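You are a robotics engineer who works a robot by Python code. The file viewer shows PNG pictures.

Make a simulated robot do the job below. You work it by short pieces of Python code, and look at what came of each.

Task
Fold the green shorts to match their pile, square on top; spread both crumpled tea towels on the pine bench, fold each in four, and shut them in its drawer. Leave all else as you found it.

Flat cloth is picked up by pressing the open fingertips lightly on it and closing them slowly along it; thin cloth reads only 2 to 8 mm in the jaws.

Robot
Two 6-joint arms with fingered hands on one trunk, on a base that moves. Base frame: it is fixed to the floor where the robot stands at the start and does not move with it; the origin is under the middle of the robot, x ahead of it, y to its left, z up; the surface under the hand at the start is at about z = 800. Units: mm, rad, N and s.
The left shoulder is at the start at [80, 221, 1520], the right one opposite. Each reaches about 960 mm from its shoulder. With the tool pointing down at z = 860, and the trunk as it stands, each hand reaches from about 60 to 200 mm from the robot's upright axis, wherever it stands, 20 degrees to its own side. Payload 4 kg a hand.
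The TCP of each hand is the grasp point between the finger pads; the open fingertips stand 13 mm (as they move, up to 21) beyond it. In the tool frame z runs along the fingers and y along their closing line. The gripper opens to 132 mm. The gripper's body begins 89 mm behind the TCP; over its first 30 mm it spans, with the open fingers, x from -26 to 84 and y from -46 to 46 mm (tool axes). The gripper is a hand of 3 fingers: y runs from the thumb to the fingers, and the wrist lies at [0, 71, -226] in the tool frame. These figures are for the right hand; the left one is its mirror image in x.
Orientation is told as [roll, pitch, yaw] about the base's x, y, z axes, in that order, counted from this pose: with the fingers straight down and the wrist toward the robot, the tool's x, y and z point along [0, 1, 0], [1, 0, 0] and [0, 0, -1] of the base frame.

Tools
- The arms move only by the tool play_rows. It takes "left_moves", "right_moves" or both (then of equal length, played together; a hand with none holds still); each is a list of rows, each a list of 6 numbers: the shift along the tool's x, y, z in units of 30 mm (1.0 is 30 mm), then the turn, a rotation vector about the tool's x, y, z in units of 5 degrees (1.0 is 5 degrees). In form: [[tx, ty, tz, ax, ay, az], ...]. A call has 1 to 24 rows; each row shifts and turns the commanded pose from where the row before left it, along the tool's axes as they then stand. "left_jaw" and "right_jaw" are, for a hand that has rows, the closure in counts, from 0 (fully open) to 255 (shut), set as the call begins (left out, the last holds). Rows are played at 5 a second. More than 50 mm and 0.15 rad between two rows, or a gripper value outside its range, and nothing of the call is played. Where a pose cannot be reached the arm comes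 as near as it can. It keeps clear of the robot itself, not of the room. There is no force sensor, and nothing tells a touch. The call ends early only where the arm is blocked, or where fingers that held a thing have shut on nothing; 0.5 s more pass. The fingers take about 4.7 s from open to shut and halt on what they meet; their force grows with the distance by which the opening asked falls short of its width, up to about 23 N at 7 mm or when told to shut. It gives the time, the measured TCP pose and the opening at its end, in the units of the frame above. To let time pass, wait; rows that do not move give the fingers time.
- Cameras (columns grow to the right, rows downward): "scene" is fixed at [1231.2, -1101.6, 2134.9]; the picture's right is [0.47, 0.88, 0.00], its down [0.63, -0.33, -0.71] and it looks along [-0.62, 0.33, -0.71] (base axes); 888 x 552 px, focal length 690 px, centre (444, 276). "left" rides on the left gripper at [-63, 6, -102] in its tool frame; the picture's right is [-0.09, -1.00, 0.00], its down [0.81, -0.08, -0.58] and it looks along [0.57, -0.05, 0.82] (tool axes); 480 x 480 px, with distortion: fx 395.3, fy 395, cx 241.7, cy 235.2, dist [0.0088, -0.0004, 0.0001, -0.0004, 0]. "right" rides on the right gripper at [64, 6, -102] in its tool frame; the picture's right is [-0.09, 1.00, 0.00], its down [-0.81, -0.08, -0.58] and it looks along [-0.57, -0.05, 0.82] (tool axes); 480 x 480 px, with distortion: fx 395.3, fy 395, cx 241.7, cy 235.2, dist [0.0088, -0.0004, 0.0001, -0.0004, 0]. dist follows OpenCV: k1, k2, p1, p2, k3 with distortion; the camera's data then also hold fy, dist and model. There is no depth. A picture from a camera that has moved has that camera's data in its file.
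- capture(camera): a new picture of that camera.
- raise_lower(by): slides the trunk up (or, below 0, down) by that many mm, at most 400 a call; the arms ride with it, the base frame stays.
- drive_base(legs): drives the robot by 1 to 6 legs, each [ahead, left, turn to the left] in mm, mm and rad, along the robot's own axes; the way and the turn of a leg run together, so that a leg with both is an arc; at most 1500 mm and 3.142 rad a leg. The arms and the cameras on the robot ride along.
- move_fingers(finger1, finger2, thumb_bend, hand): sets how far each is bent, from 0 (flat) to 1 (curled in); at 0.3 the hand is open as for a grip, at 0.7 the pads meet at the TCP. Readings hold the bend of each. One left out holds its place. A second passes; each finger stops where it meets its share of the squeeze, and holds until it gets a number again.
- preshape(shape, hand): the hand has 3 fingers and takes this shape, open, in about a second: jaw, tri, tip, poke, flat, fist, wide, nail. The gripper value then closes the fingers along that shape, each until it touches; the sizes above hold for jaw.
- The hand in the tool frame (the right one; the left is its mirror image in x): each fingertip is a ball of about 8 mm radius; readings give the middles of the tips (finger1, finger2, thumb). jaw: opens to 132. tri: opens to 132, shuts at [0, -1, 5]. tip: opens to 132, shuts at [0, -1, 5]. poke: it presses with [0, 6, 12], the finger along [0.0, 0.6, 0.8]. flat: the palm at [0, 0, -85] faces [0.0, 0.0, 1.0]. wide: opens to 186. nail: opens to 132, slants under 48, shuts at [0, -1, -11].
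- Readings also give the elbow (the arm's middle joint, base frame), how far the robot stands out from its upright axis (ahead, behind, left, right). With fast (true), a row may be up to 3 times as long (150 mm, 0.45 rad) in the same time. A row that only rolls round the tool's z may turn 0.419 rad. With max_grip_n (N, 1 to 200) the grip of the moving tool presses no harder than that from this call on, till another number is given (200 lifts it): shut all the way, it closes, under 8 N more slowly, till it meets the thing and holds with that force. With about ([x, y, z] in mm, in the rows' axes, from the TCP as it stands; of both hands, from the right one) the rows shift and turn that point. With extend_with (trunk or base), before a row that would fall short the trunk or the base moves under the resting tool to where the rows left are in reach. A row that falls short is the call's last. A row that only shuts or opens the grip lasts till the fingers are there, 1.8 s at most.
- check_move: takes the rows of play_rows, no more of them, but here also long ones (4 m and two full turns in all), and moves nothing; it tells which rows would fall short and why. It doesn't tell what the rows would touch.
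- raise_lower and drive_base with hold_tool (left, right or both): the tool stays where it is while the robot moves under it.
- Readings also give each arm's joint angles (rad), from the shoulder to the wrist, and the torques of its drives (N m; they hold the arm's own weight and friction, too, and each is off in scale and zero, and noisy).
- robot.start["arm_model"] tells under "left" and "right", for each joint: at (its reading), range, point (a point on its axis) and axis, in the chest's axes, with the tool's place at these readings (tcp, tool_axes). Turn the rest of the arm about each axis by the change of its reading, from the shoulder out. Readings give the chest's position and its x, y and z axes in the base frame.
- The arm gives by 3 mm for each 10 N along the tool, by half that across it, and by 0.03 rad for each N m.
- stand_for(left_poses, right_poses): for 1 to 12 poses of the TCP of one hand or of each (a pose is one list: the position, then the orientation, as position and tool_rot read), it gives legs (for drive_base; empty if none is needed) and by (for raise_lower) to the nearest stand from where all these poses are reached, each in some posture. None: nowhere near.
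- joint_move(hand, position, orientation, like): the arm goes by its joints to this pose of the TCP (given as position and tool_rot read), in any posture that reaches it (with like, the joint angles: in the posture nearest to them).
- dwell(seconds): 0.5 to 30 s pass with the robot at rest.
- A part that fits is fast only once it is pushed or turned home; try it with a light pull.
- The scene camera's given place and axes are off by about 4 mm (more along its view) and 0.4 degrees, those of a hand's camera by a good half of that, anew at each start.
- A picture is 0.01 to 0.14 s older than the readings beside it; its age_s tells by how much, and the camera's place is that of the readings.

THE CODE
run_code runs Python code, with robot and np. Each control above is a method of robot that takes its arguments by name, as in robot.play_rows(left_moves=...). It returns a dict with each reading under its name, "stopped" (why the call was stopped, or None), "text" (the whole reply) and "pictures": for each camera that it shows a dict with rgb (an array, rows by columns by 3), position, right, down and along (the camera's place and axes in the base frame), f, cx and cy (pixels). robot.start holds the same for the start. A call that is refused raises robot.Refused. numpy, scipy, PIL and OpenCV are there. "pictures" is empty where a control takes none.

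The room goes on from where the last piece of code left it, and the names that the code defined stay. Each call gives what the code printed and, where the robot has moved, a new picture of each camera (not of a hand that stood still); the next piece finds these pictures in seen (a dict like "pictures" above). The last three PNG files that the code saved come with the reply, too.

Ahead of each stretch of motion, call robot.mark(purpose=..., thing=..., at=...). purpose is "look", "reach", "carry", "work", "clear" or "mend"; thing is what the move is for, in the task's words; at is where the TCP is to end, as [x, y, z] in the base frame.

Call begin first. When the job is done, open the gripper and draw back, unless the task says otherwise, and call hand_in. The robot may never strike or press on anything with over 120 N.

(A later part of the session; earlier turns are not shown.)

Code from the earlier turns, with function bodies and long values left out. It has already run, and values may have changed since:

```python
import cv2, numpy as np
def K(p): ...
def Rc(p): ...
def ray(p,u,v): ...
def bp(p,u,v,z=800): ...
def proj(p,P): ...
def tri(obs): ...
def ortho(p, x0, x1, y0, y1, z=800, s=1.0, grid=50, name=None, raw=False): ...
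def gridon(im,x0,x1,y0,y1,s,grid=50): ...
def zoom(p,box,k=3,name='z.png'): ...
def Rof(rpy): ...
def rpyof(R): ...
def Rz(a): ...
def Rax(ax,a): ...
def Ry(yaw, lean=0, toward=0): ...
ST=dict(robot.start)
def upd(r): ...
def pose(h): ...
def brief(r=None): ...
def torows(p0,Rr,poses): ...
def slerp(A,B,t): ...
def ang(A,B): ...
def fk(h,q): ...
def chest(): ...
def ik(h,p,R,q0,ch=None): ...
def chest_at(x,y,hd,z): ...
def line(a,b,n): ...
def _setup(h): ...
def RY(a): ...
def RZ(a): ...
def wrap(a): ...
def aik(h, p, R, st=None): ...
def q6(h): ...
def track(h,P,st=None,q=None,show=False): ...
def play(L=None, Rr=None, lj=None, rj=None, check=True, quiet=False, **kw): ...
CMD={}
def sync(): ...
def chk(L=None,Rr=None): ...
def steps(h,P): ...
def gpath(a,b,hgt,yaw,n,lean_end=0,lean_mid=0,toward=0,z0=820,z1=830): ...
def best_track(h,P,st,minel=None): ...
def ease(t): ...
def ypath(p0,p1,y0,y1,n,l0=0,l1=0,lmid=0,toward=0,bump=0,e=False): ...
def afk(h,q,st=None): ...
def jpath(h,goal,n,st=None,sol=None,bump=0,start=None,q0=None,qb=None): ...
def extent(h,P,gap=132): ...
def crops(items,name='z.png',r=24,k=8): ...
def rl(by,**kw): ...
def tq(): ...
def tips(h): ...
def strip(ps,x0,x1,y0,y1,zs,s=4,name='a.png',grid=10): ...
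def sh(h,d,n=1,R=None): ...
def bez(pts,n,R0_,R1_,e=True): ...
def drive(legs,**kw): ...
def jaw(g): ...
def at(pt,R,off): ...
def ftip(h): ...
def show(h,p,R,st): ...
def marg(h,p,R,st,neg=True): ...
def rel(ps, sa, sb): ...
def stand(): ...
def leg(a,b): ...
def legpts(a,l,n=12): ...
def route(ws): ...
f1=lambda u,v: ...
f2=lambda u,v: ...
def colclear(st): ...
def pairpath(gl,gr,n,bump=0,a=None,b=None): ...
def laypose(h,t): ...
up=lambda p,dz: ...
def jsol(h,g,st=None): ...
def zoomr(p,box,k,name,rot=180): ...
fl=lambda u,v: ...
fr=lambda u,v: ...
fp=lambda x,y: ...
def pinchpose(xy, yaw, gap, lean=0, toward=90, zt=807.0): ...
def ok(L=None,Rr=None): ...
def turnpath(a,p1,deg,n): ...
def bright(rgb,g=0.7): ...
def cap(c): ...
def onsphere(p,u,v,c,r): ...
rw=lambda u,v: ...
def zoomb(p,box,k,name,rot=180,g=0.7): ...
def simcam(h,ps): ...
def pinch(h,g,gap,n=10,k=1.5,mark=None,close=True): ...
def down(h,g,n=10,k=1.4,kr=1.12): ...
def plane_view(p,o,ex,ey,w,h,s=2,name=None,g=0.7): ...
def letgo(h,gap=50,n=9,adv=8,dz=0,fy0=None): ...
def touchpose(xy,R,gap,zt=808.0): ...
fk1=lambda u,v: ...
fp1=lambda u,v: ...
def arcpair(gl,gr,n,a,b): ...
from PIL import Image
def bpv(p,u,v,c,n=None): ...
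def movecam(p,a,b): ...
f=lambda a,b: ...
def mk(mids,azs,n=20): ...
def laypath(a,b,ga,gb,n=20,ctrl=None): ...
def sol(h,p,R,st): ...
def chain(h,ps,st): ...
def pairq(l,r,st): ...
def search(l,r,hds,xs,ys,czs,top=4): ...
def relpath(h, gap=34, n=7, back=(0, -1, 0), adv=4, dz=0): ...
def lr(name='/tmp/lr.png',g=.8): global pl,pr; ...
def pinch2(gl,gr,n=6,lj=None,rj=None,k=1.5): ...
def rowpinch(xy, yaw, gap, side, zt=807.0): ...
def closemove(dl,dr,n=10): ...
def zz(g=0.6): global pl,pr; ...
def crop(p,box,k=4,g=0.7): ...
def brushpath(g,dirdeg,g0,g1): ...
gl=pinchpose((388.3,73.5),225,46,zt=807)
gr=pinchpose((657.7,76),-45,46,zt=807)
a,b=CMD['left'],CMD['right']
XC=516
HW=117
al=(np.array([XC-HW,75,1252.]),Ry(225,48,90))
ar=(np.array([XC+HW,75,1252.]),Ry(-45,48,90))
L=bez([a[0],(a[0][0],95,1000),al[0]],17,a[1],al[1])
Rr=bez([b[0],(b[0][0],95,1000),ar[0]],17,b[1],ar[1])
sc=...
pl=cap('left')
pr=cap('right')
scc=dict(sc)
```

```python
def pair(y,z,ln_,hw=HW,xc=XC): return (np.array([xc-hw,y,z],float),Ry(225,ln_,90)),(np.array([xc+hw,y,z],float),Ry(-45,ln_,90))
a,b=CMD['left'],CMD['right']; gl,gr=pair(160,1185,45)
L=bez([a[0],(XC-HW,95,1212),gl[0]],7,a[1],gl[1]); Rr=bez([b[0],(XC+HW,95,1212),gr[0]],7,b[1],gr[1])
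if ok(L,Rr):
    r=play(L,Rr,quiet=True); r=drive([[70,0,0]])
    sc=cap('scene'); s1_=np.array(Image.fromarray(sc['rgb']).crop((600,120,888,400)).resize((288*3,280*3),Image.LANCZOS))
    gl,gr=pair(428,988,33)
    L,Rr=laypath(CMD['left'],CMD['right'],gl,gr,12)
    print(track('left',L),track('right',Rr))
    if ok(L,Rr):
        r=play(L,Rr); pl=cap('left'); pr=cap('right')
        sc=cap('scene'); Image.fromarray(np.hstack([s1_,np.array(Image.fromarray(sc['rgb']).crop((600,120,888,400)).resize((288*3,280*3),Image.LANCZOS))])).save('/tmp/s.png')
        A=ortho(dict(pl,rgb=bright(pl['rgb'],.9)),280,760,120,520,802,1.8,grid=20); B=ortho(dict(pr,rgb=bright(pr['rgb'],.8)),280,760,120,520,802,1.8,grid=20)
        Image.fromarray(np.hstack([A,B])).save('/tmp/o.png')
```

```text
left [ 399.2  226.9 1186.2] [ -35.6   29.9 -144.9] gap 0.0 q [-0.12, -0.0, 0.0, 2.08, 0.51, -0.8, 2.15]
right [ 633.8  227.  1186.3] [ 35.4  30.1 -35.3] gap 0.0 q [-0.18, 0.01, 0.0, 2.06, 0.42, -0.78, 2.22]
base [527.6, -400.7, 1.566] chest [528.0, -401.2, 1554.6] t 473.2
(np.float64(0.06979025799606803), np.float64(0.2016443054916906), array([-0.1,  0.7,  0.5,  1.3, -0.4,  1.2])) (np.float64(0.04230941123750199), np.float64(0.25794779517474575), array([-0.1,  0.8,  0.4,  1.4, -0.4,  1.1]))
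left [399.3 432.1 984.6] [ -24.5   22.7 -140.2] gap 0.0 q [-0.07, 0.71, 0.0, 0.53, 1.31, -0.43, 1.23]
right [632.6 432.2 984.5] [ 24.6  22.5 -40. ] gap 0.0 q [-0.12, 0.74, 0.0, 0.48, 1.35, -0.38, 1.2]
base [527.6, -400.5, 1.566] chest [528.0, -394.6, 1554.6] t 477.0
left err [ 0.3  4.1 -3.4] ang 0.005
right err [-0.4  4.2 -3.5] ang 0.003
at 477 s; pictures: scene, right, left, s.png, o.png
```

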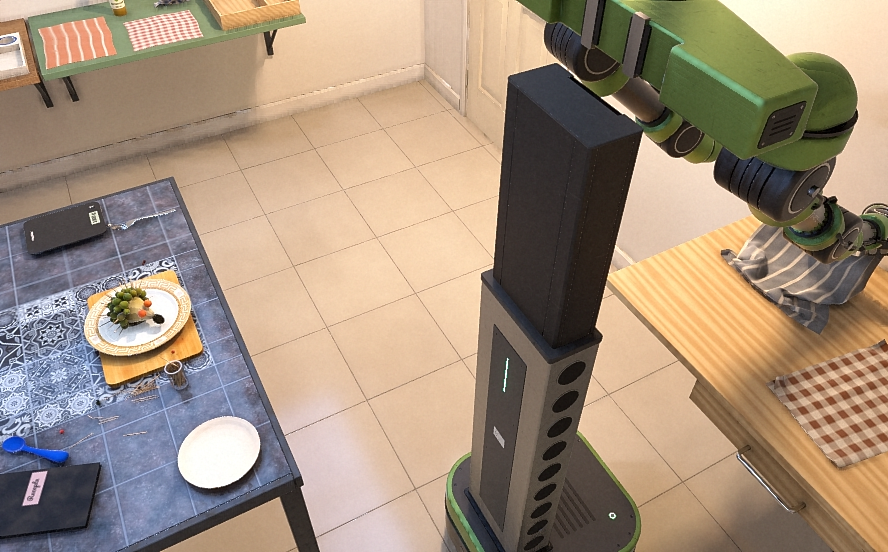

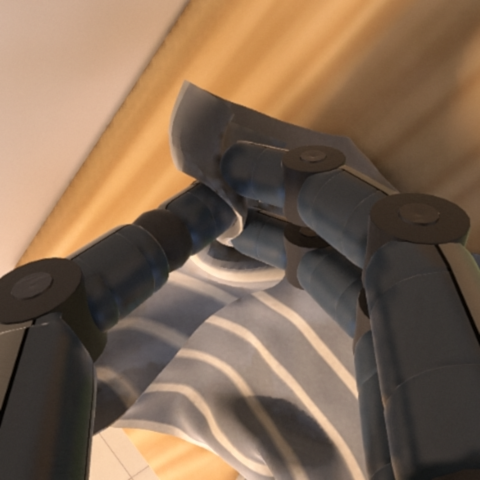

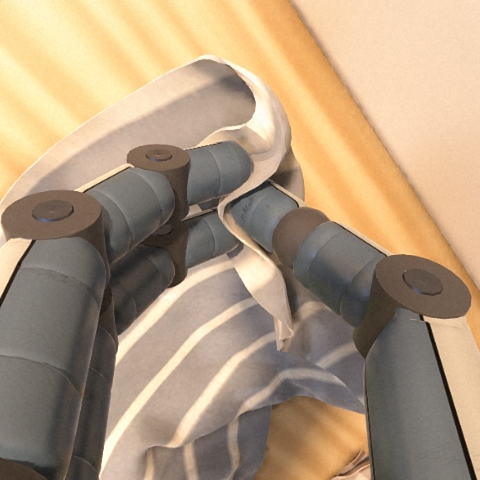

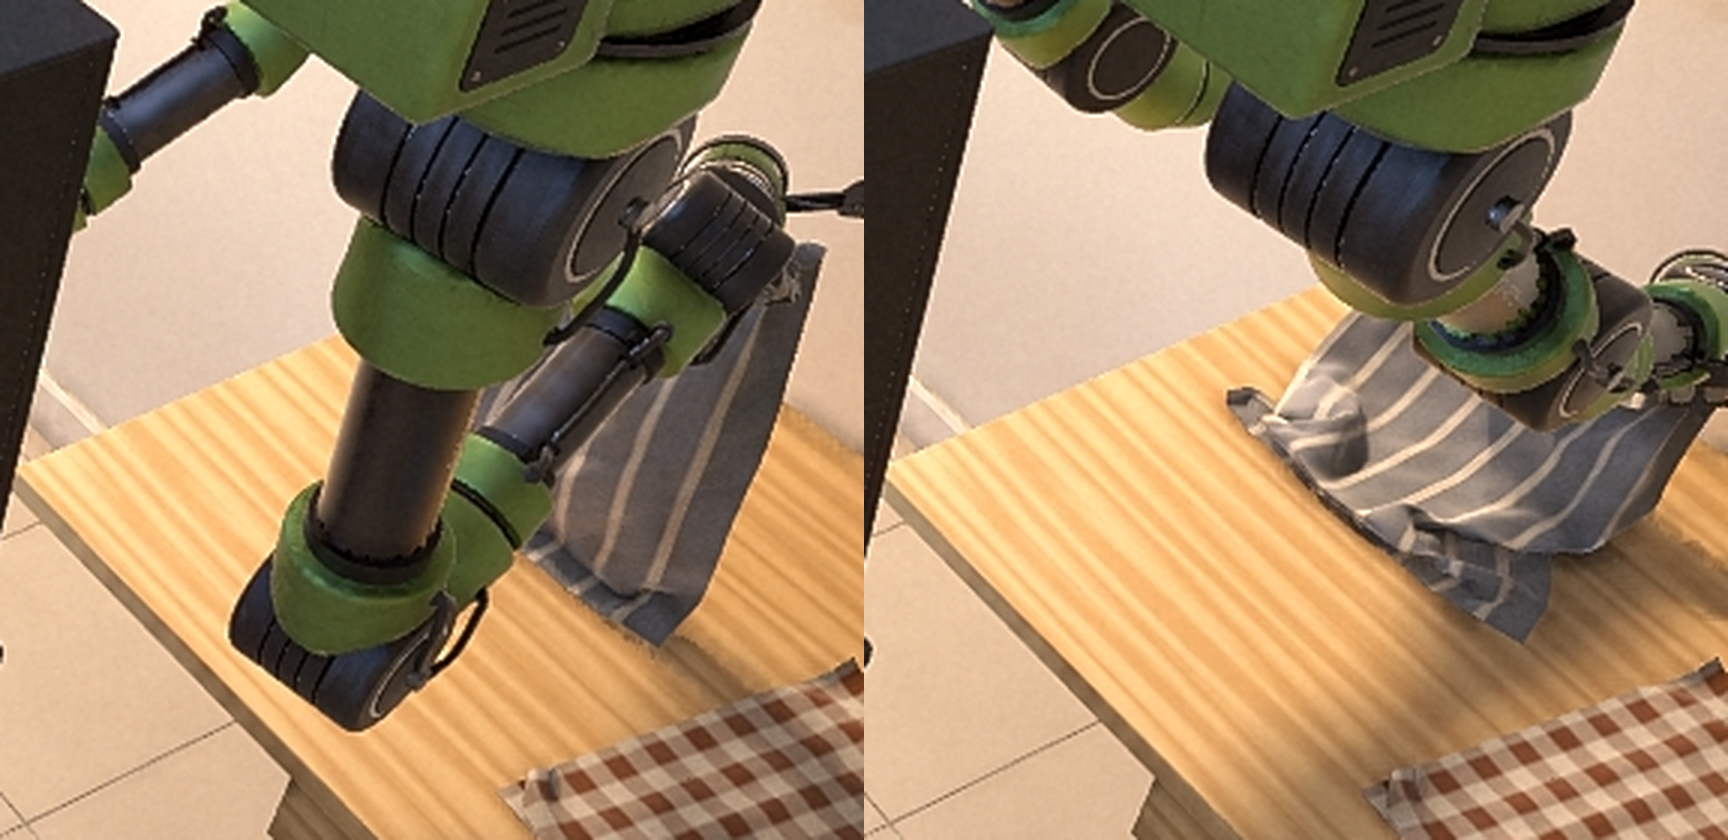

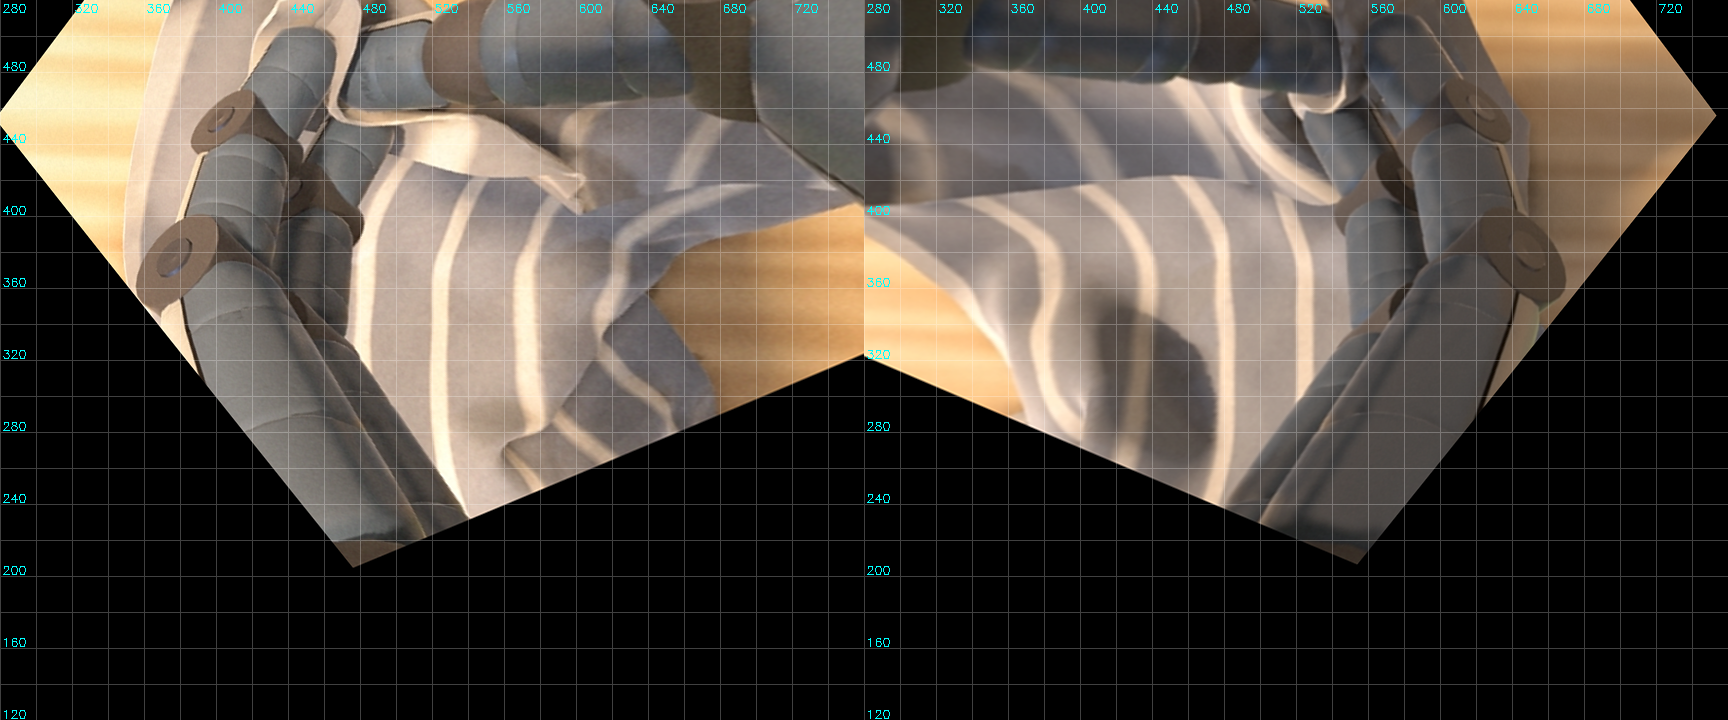

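```python
a,b=CMD['left'],CMD['right']; gl,gr=pair(150,1242,48)
L,Rr=laypath(a,b,gl,gr,13,lambda s:1-(1-s)**1.5)
print(track('left',L),track('right',Rr),steps('left',L))
if ok(L,Rr):
    robot.mark(purpose='mend',thing='striped tea towel (first fold)',at=[XC-HW,-135,1120])
    r=play(L,Rr,quiet=True); r=drive([[-275,0,0]])
    gl,gr=pair(-150,1110,38)
    L,Rr=laypath(CMD['left'],CMD['right'],gl,gr,8,lambda s:s**1.6)
    print(track('left',L),track('right',Rr))
    if ok(L,Rr):
        r=play(L,Rr)
```

```text
(np.float64(0.17380407490162542), np.float64(0.2100983948537748), array([-0.2, -0.2,  2.4,  0.4, -0.9,  2.2])) (np.float64(0.18875959282696675), np.float64(0.21644348303346717), array([-0.2, -0.2,  2.4,  0.3, -0.9,  2.3])) (np.float64(40.1250397369997), np.float64(0.020138414446088507))
left [ 396.1 -116.6 1240.6] [ -38.    31.7 -146.1] gap 0.0 q [-0.14, -0.16, 0.0, 2.38, 0.43, -0.88, 2.23]
right [ 630.8 -115.8 1240.9] [ 38.   31.6 -33.5] gap 0.0 q [-0.24, -0.14, 0.0, 2.37, 0.32, -0.86, 2.32]
base [528.5, -669.6, 1.57] chest [527.9, -667.1, 1554.6] t 483.4
(np.float64(0.18846558276074044), np.float64(0.045582044422164736), array([-0.2, -0.3,  2.2,  0.5, -0.7,  2.2])) (np.float64(0.2017993962718836), np.float64(0.04787109411853718), array([-0.2, -0.3,  2.2,  0.4, -0.7,  2.3]))
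left [ 398.8 -150.7 1110.4] [ -28.9   26.  -141.8] gap 0.0 q [-0.16, -0.3, 0.0, 2.19, 0.5, -0.73, 2.16]
right [ 633.1 -151.  1110.7] [ 29.2  26.  -38.1] gap 0.0 q [-0.25, -0.29, 0.0, 2.18, 0.38, -0.7, 2.28]
base [528.5, -669.6, 1.57] chest [527.9, -669.1, 1554.6] t 485.9
left err [-0.2 -0.7  0.4] ang 0.004
right err [ 0.1 -1.   0.7] ang 0.006
at 486 s; pictures: scene, right, left
```

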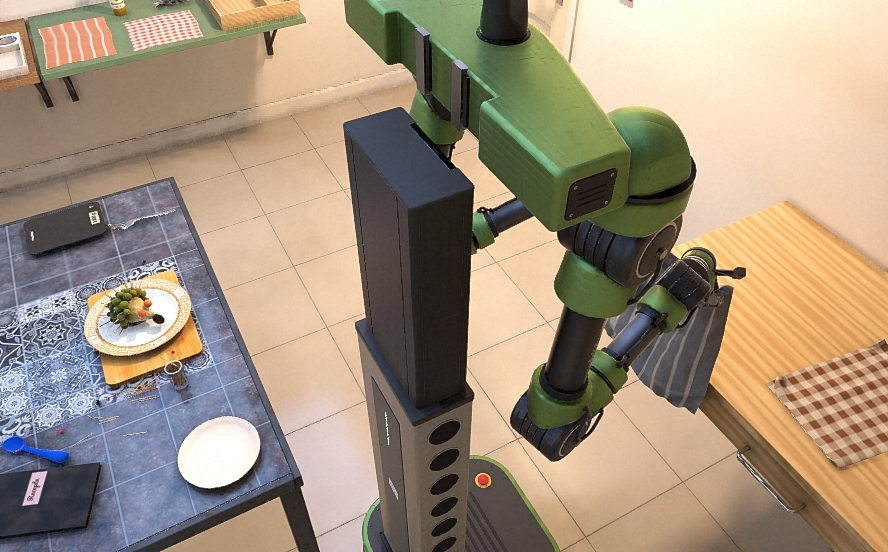

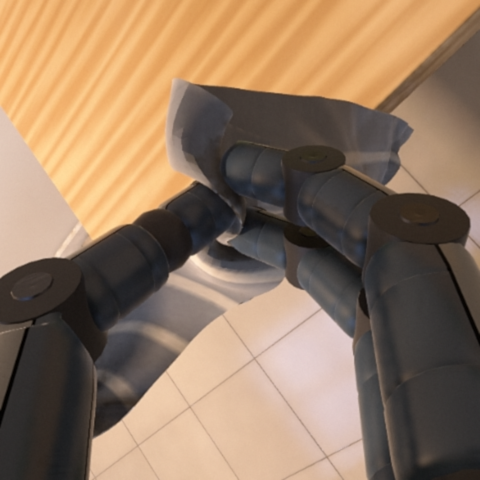

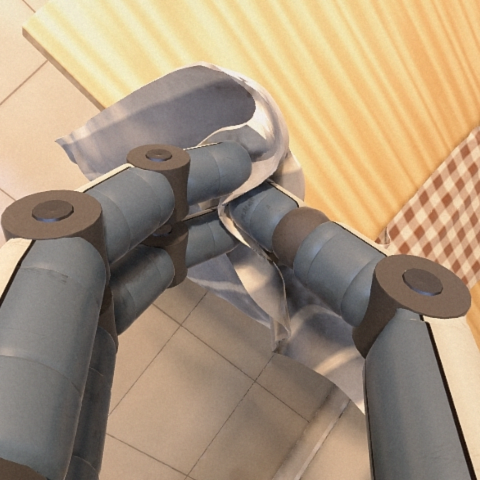

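```python
gl,gr=pair(15,1015,33); L,Rr=laypath(CMD['left'],CMD['right'],gl,gr,9)
if ok(L,Rr):
    robot.mark(purpose='work',thing='striped tea towel (first fold)',at=[XC-HW,310,985])
    r=play(L,Rr,quiet=True); r=drive([[185,0,0]])
    gl,gr=pair(318,985,33); L,Rr=laypath(CMD['left'],CMD['right'],gl,gr,10)
    print(track('left',L),track('right',Rr))
    if ok(L,Rr):
        r=play(L,Rr); pl=cap('left'); pr=cap('right'); sc=cap('scene')
        scc=dict(sc); scc['position']=np.array(sc['position'])+[12,0,0]
        Image.fromarray(sc['rgb']).crop((600,150,888,400)).resize((288*3,250*3),Image.LANCZOS).save('/tmp/s.png')
        ortho(scc,280,780,-90,360,802,1.8,grid=20,name='/tmp/o.png')
```

```text
left [ 400.8  203.6 1014.9] [ -24.5   22.6 -140.1] gap 0.0 q [-0.1, 0.16, 0.0, 1.49, 0.69, -0.64, 1.95]
right [ 634.8  203.  1014.6] [ 24.9  22.4 -40. ] gap 0.0 q [-0.15, 0.16, 0.0, 1.48, 0.62, -0.6, 2.02]
base [531.0, -480.0, 1.569] chest [527.7, -477.4, 1554.6] t 493.4
(np.float64(0.32405794900059504), np.float64(0.0877440168242134), array([-0.1,  0.5,  0.8,  1.1, -0.5,  1.5])) (np.float64(0.30243286839047756), np.float64(0.08943475671360157), array([-0.1,  0.6,  0.8,  1.1, -0.4,  1.5]))
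left [398.7 317.2 985.8] [ -24.6   22.6 -140.2] gap 0.0 q [-0.07, 0.54, 0.0, 0.84, 1.05, -0.48, 1.52]
right [633.2 317.3 985.8] [ 24.7  22.9 -40.1] gap 0.0 q [-0.12, 0.55, 0.0, 0.82, 1.03, -0.43, 1.55]
base [531.0, -480.0, 1.569] chest [527.7, -478.1, 1554.6] t 496.5
left err [-0.3 -0.8  0.8] ang 0.004
right err [ 0.2 -0.7  0.8] ang 0.005
at 497 s; pictures: scene, right, left, s.png, o.png
```

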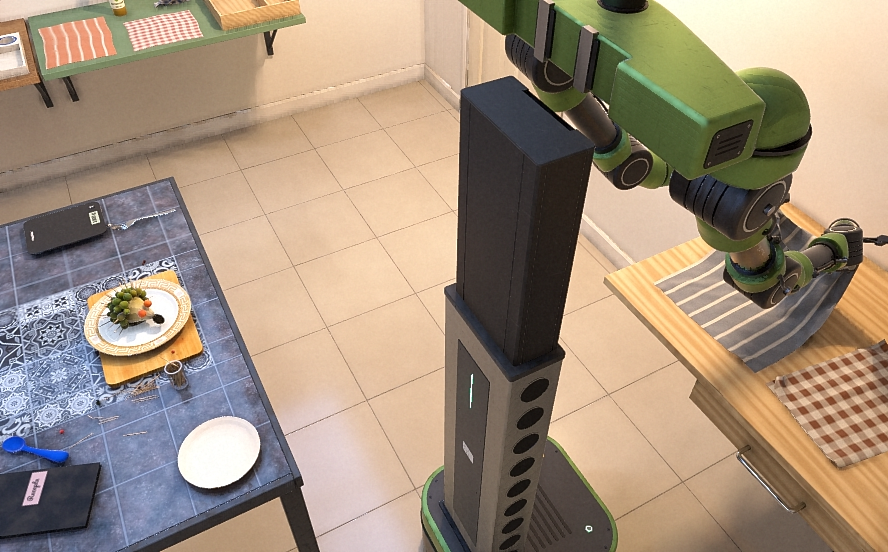

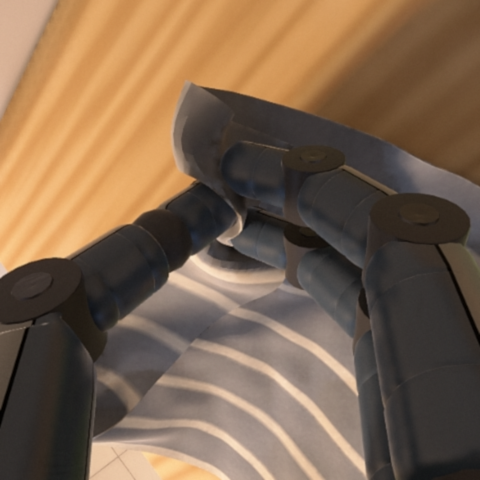

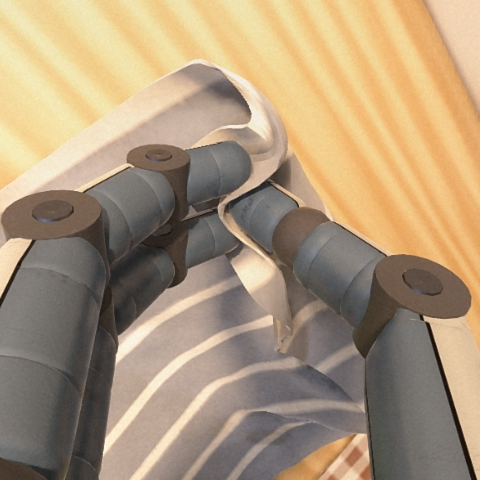

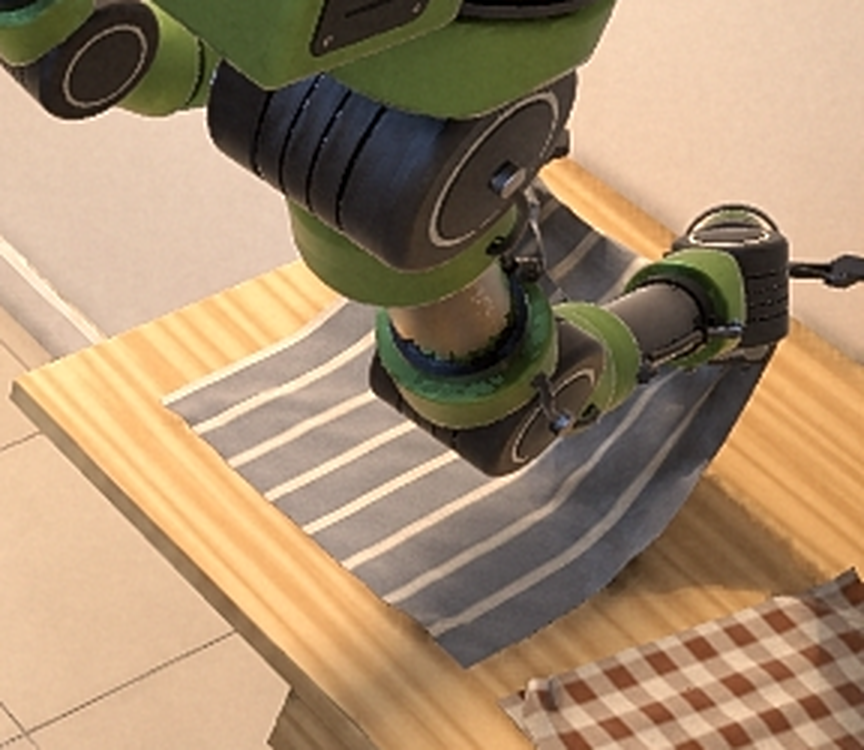

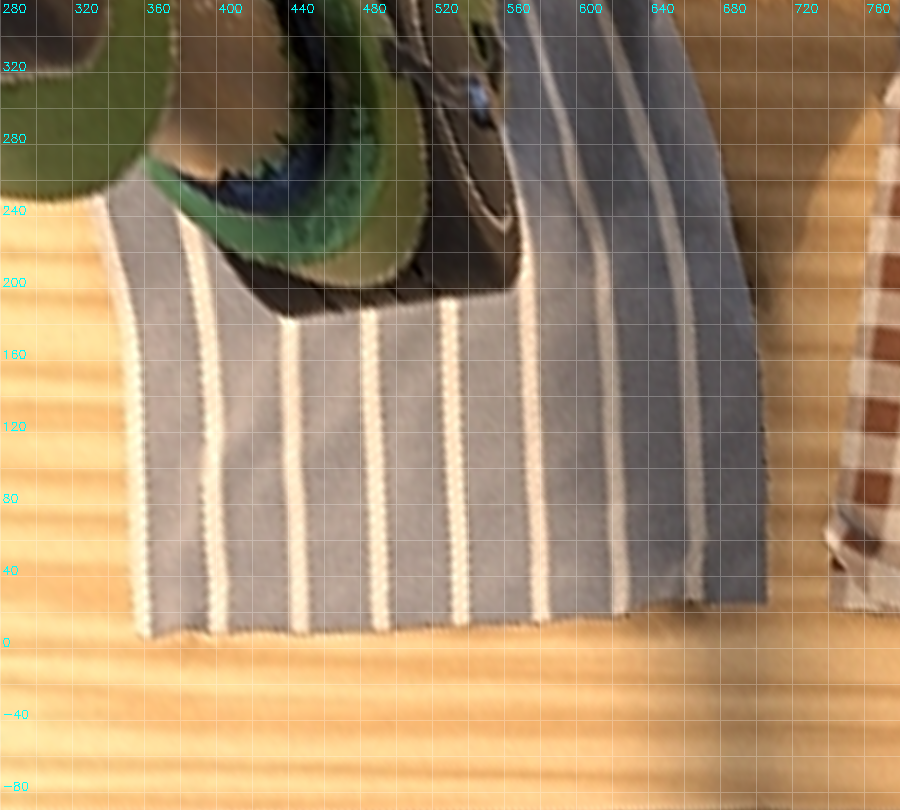

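```python
def sfold_back(xl,xr,yl,yr,z0,y0l,y0r,ze,n,Rl,Rr_):
    out=[]
    for h,x,y,y0,R in(('left',xl,yl,y0l,Rl),('right',xr,yr,y0r,Rr_)):
        a=CMD[h]; xm=(a[0][0]*2+x)/3
        out.append(bez([a[0],(xm,y0,z0+4),(xm,y0,z0+4),(xm,y0,z0+4),(x,y,ze)],n,a[1],R))
    return out
L,Rr=sfold_back(399,635,118,131,987,238,250,866,14,Ry(228,25,93),Ry(-42,25,93))
print(track('left',L),steps('left',L),[np.round(p[0][1:]).tolist() for p in L])
if ok(L,Rr):
    r=play(L,Rr); pl=cap('left'); pr=cap('right'); sc=cap('scene')
    scc=dict(sc); scc['position']=np.array(sc['position'])+[5,7,0]
    Image.fromarray(sc['rgb']).crop((600,150,888,400)).resize((288*3,250*3),Image.LANCZOS).save('/tmp/s.png')
    A=ortho(dict(pl,rgb=bright(pl['rgb'],.9)),300,740,-40,320,802,2,grid=20); B=ortho(dict(pr,rgb=bright(pr['rgb'],.8)),300,740,-40,320,802,2,grid=20)
    Image.fromarray(np.hstack([A,B])).save('/tmp/o.png')
```

```text
(np.float64(0.40465563953496486), np.float64(0.09507796656304213), array([-0.1,  0.1,  1.2,  0.9, -0.4,  1.7])) (np.float64(22.7937981099256), np.float64(0.010650432583943135)) [[308.0, 986.0], [294.0, 987.0], [278.0, 988.0], [259.0, 989.0], [239.0, 985.0], [221.0, 972.0], [205.0, 956.0], [189.0, 939.0], [173.0, 924.0], [159.0, 909.0], [146.0, 895.0], [135.0, 883.0], [125.0, 874.0], [118.0, 866.0]]
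left [399.1 115.9 867. ] [ -18.4   17.3 -135. ] gap 0.0 q [-0.13, 0.06, 0.0, 1.23, 0.88, -0.42, 1.76]
right [634.5 129.4 868. ] [ 18.3  17.4 -39. ] gap 0.0 q [-0.14, 0.11, 0.0, 1.17, 0.98, -0.48, 1.61]
base [531.0, -480.0, 1.569] chest [527.7, -480.3, 1554.6] t 500.0
left err [ 0.1 -2.1  1. ] ang 0.004
right err [-0.5 -1.6  2. ] ang 0.003
at 500 s; pictures: scene, right, left, s.png, o.png
```

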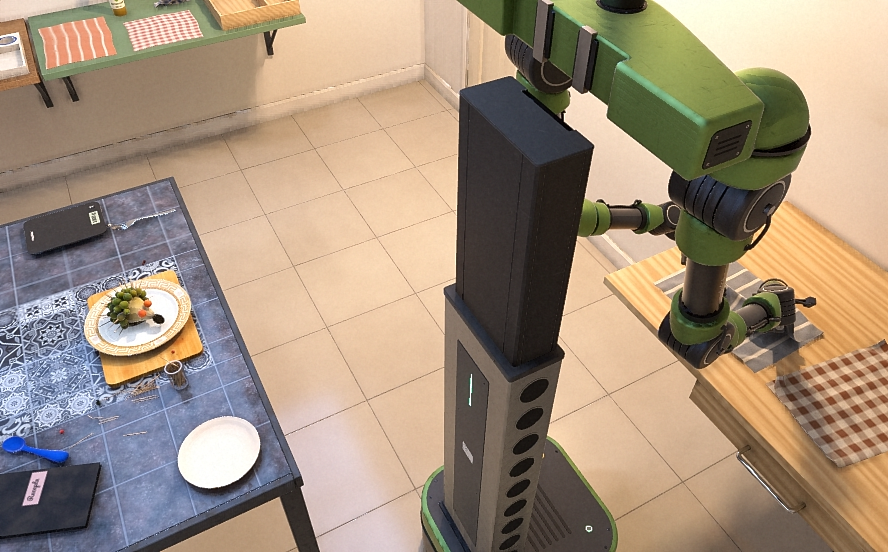

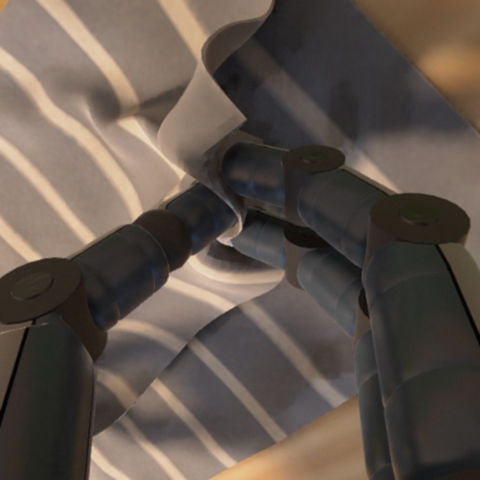

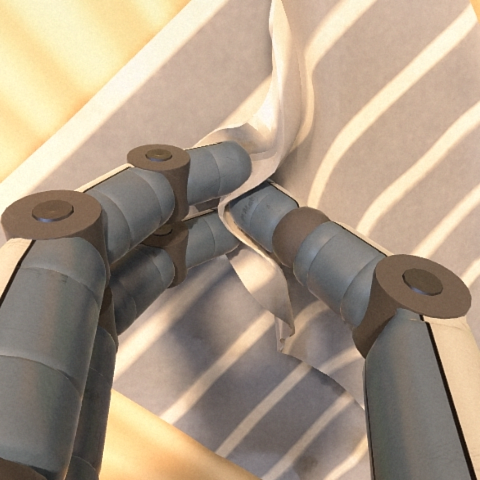

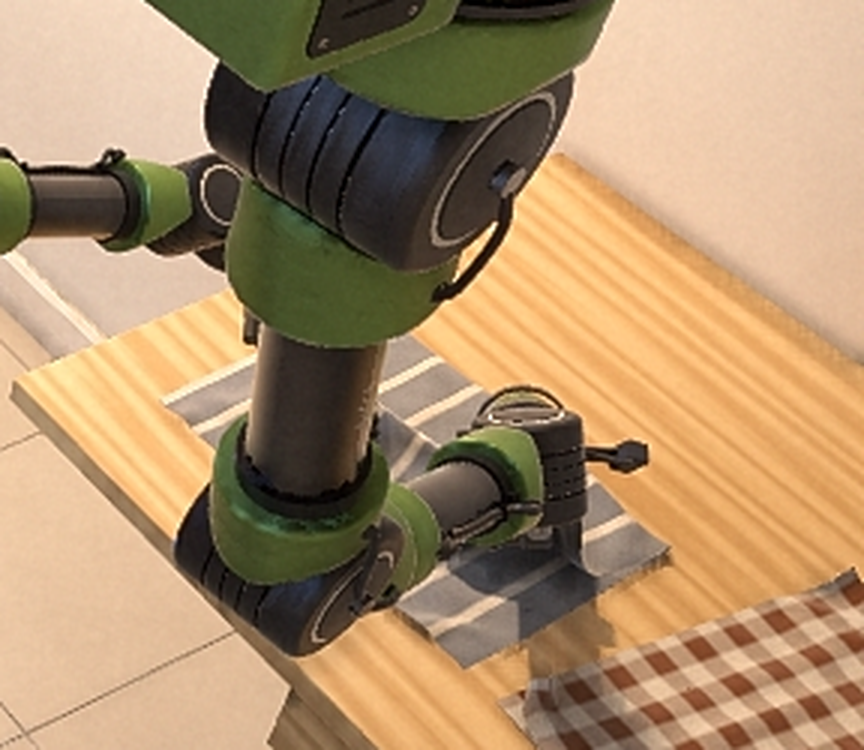

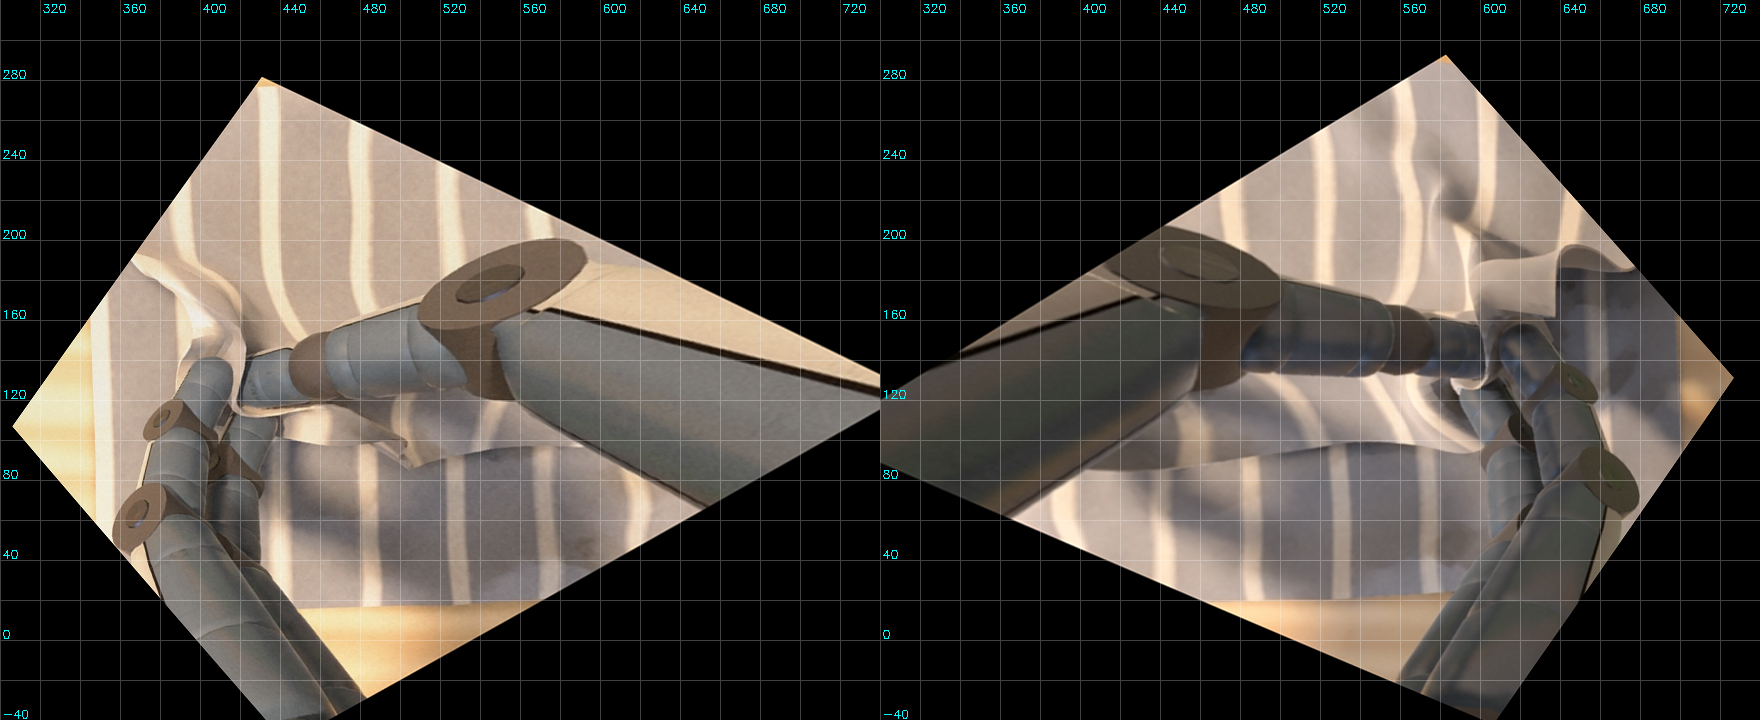

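```python
el_=(np.array([400,71,826.]),Ry(228,36,80)); er=(np.array([636,85,826.]),Ry(-42,36,106))
L,Rr=laypath(CMD['left'],CMD['right'],el_,er,6,lambda s:1-(1-s)**1.3)
print(track('left',L),extent('left',L,0),extent('right',Rr,0))
if ok(L,Rr):
    r=play(L,Rr); print(tips('left'),tips('right')); pl=cap('left'); pr=cap('right')
    A=ortho(dict(pl,rgb=bright(pl['rgb'],.9)),300,740,-40,320,803,2,grid=20); B=ortho(dict(pr,rgb=bright(pr['rgb'],.8)),300,740,-40,320,803,2,grid=20)
    Image.fromarray(np.hstack([A,B])).save('/tmp/o.png')
```

```text
(np.float64(0.6534617976922493), np.float64(0.22443011190214324), array([-0.1, -0. ,  1.1,  2. , -0.5,  0.7])) (array([ 301., -101.,  801.]), array([ 456.,  147., 1038.])) (array([575., -79., 801.]), array([ 738.,  154., 1038.]))
left [400.   69.7 827.3] [ -21.2   29.8 -137.6] gap 0.0 q [-0.08, -0.04, 0.0, 1.09, 1.96, -0.46, 0.66]
right [635.3  84.1 827.5] [ 21.   30.  -36.5] gap 0.0 q [-0.09, 0.02, 0.0, 1.02, 1.87, -0.56, 0.71]
base [531.0, -480.0, 1.569] chest [527.8, -480.9, 1554.6] t 502.7
left err [ 0.  -1.3  1.3] ang 0.004
right err [-0.7 -0.9  1.5] ang 0.004
[[387.4  75.7 824.2]
 [405.7  61.9 816.4]
 [403.8  75.3 826.2]] [[646.   91.3 825.4]
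 [629.3  76.4 817.9]
 [628.9  89.6 828.8]]
at 503 s; pictures: scene, right, left, o.png
```

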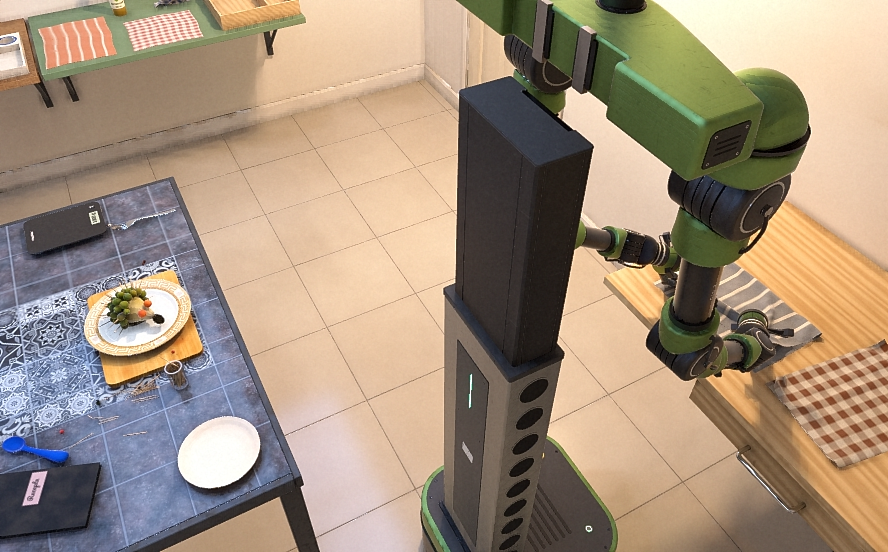

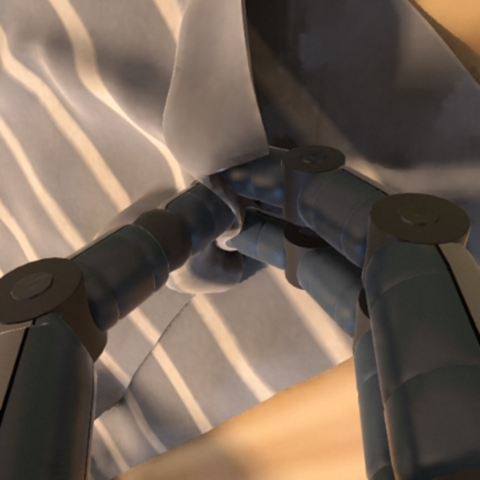

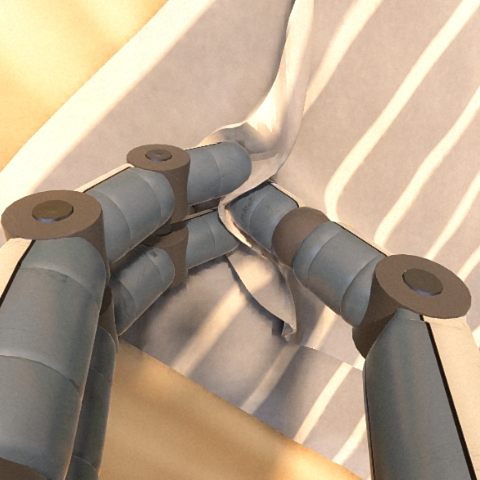

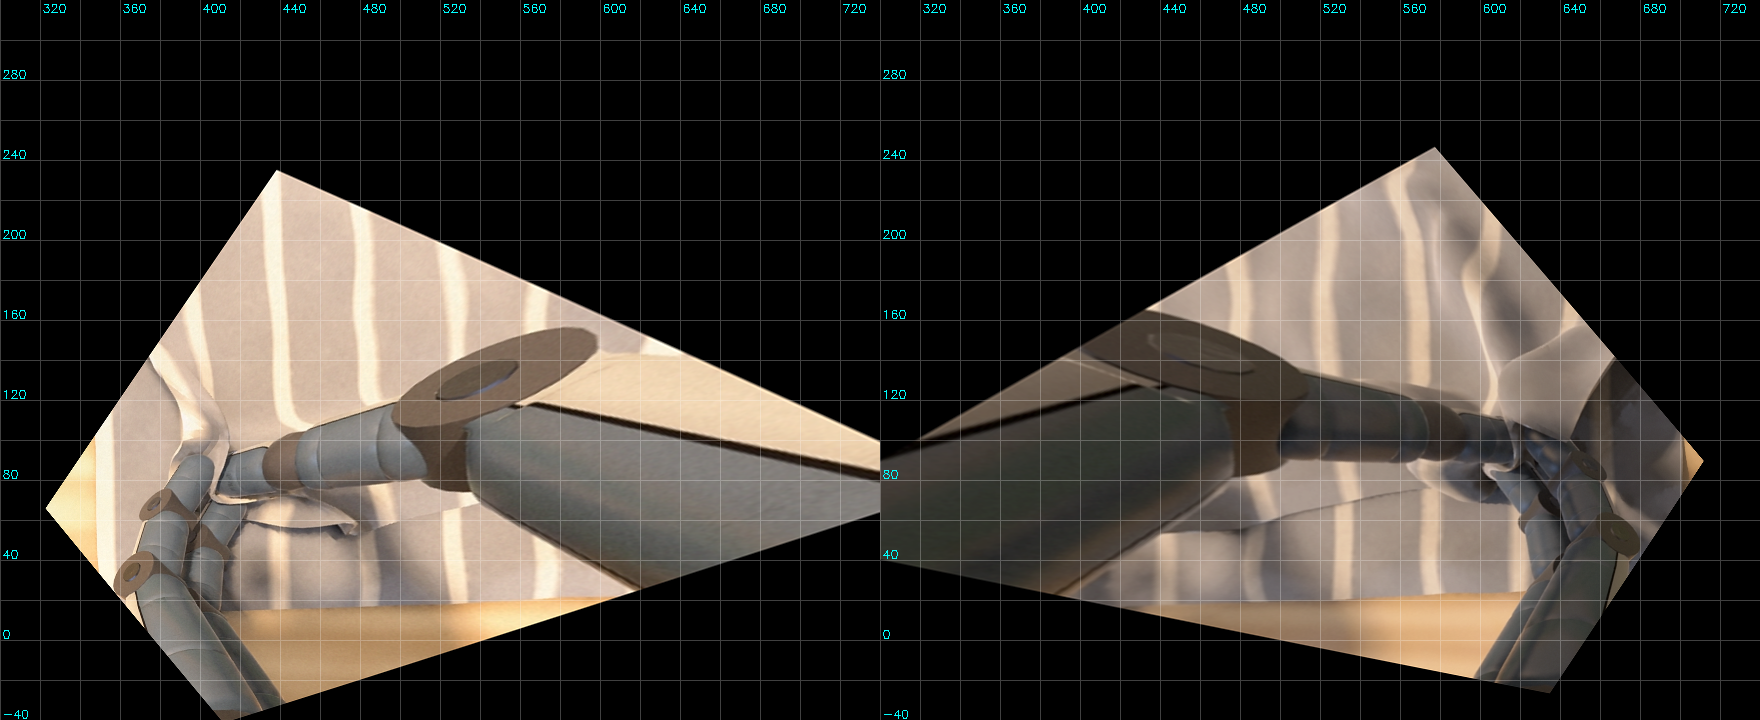

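```python
gl=(np.array([400,68,858.]),Ry(228,6,-90)); gr=(np.array([636,82,858.]),Ry(-42,6,-90))
L=[(CMD['left'][0]+(gl[0]-CMD['left'][0])*min(1,(i+1)/4),slerp(CMD['left'][1],gl[1],(i+1)/7)) for i in range(7)]
Rr=[(CMD['right'][0]+(gr[0]-CMD['right'][0])*min(1,(i+1)/4),slerp(CMD['right'][1],gr[1],(i+1)/7)) for i in range(7)]
print(track('left',L),track('right',Rr),steps('left',L))
def o2(x0,x1,y0,y1,z=803,s=2,gl_=.9,gr_=.8):
    global pl,pr
    pl=cap('left'); pr=cap('right')
    Image.fromarray(np.hstack([ortho(dict(pl,rgb=bright(pl['rgb'],gl_)),x0,x1,y0,y1,z,s,grid=20),ortho(dict(pr,rgb=bright(pr['rgb'],gr_)),x0,x1,y0,y1,z,s,grid=20)])).save('/tmp/o.png')
if ok(L,Rr):
    r=play(L,Rr); o2(300,740,-60,200)
    sc=cap('scene'); Image.fromarray(sc['rgb']).crop((630,220,860,400)).resize((230*4,180*4),Image.LANCZOS).save('/tmp/s.png')
```

```text
(np.float64(0.6824001456833635), np.float64(0.420791283674097), array([-0.1,  0.2,  1.1,  0.5, -0.9,  2.3])) (np.float64(0.6070023373320691), np.float64(0.3565589177473183), array([-0.1,  0.3,  1. ,  0.6, -0.9,  2.2])) (np.float64(8.035079339994098), np.float64(0.10452369208140609))
left [400.2  67.4 858.6] [   4.1   -4.5 -132.3] gap 0.0 q [-0.1, 0.21, 0.0, 1.16, 0.5, -0.94, 2.32]
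right [635.6  81.2 859.1] [ -4.3  -3.9 -41.7] gap 0.0 q [-0.13, 0.27, 0.0, 1.07, 0.55, -0.95, 2.22]
base [531.0, -480.0, 1.569] chest [527.7, -479.5, 1554.6] t 505.4
left err [ 0.2 -0.6  0.6] ang 0.003
right err [-0.4 -0.8  1.1] ang 0.004
at 506 s; pictures: scene, right, left, o.png, s.png
```

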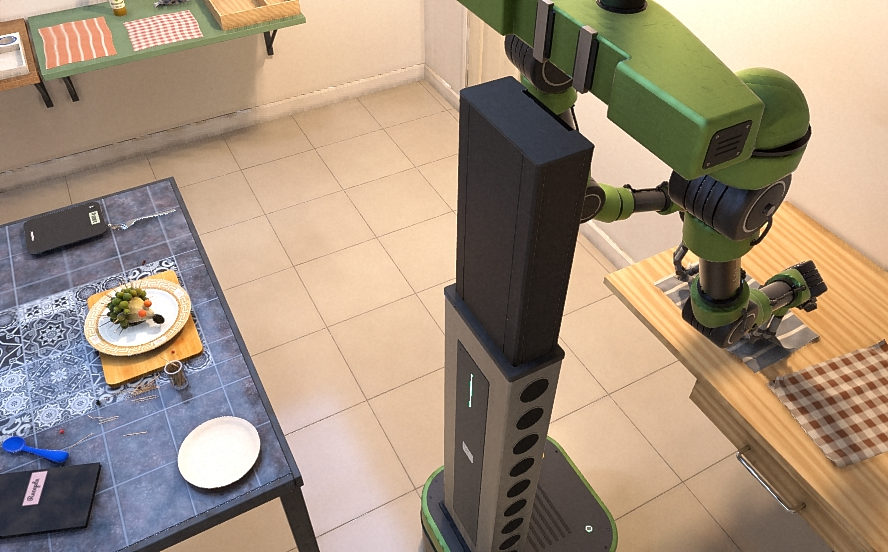

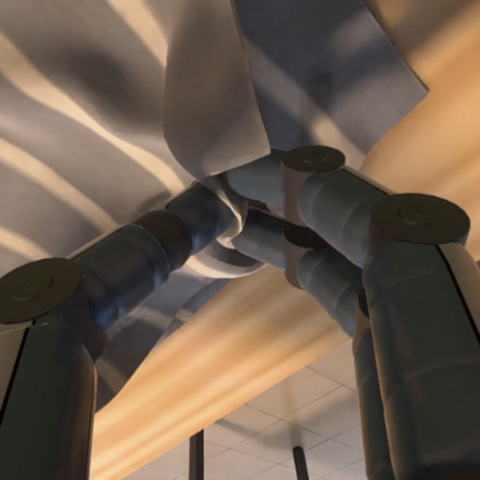

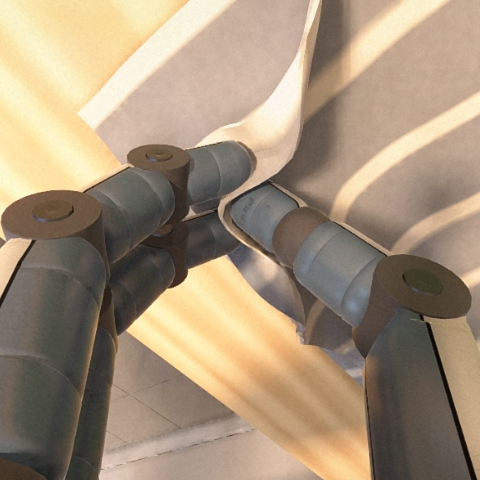

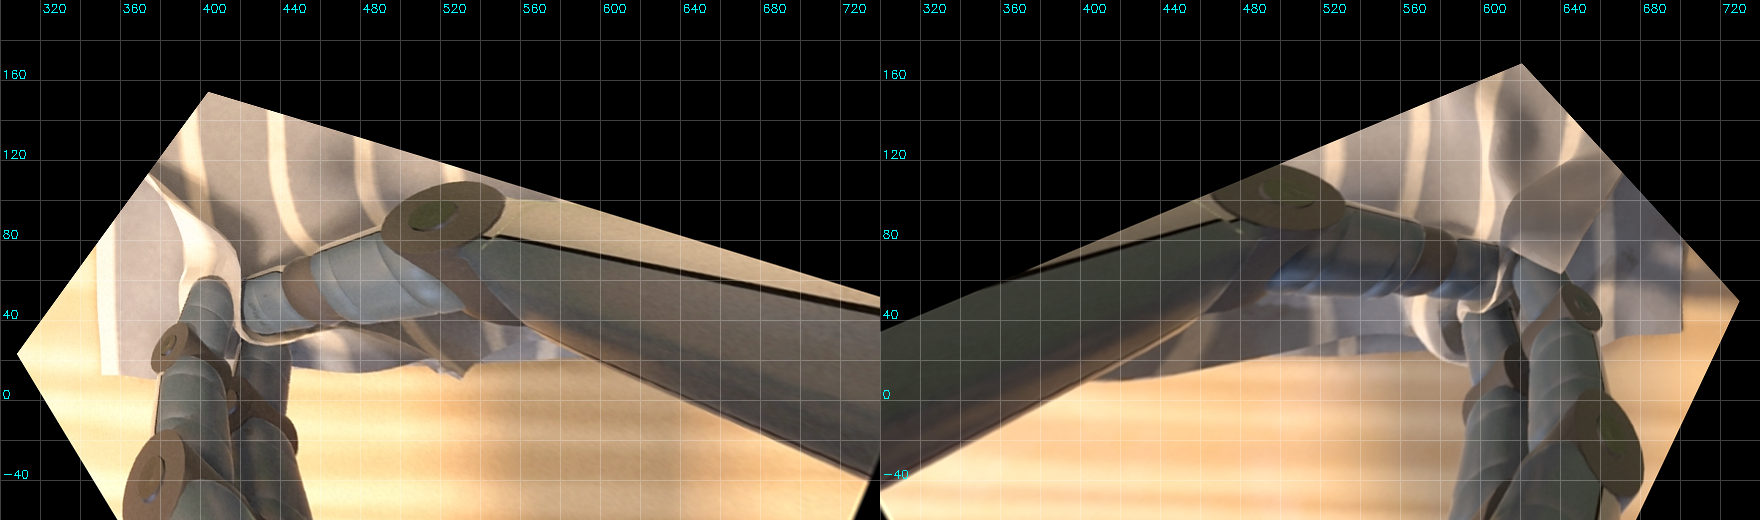

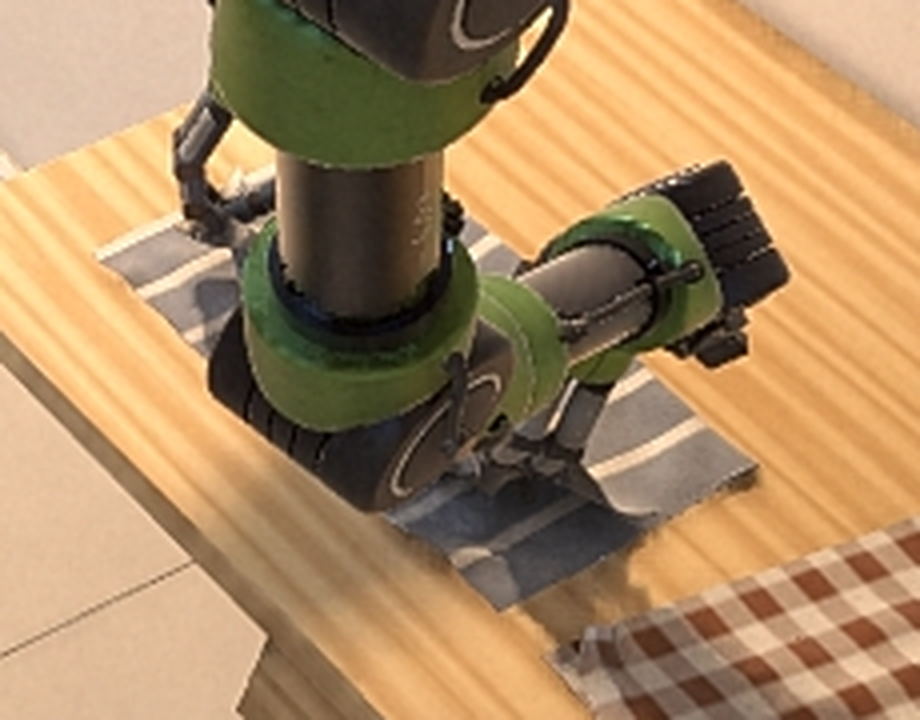

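```python
r=play(sh('left',(-1,-7,-22),4),sh('right',(1,-7,-22),4),quiet=True)
a,b=CMD['left'],CMD['right']
L=[(a[0]+np.array([-1,-1,0])*1.2*(i+1),a[1]) for i in range(8)]; Rr=[(b[0]+np.array([1,-1,0])*1.2*(i+1),b[1]) for i in range(8)]
robot.mark(purpose='clear',thing='striped tea towel',at=L[-1][0].tolist())
r=play(L,Rr,lj=jaw(50),rj=jaw(50)); o2(300,740,-60,200)
```

```text
left [389.8  50.4 837.1] [   4.1   -4.5 -132.3] gap 50.5 q [-0.08, 0.18, 0.0, 1.14, 0.53, -0.9, 2.27]
right [646.3  64.  837.3] [ -4.3  -3.9 -41.7] gap 50.8 q [-0.11, 0.24, 0.0, 1.05, 0.58, -0.92, 2.17]
base [531.0, -480.0, 1.569] chest [527.7, -479.8, 1554.6] t 509.9
left err [ 0.4 -1.   1.1] ang 0.003
right err [-0.3 -1.4  1.3] ang 0.004
at 510 s; pictures: scene, right, left, o.png
```

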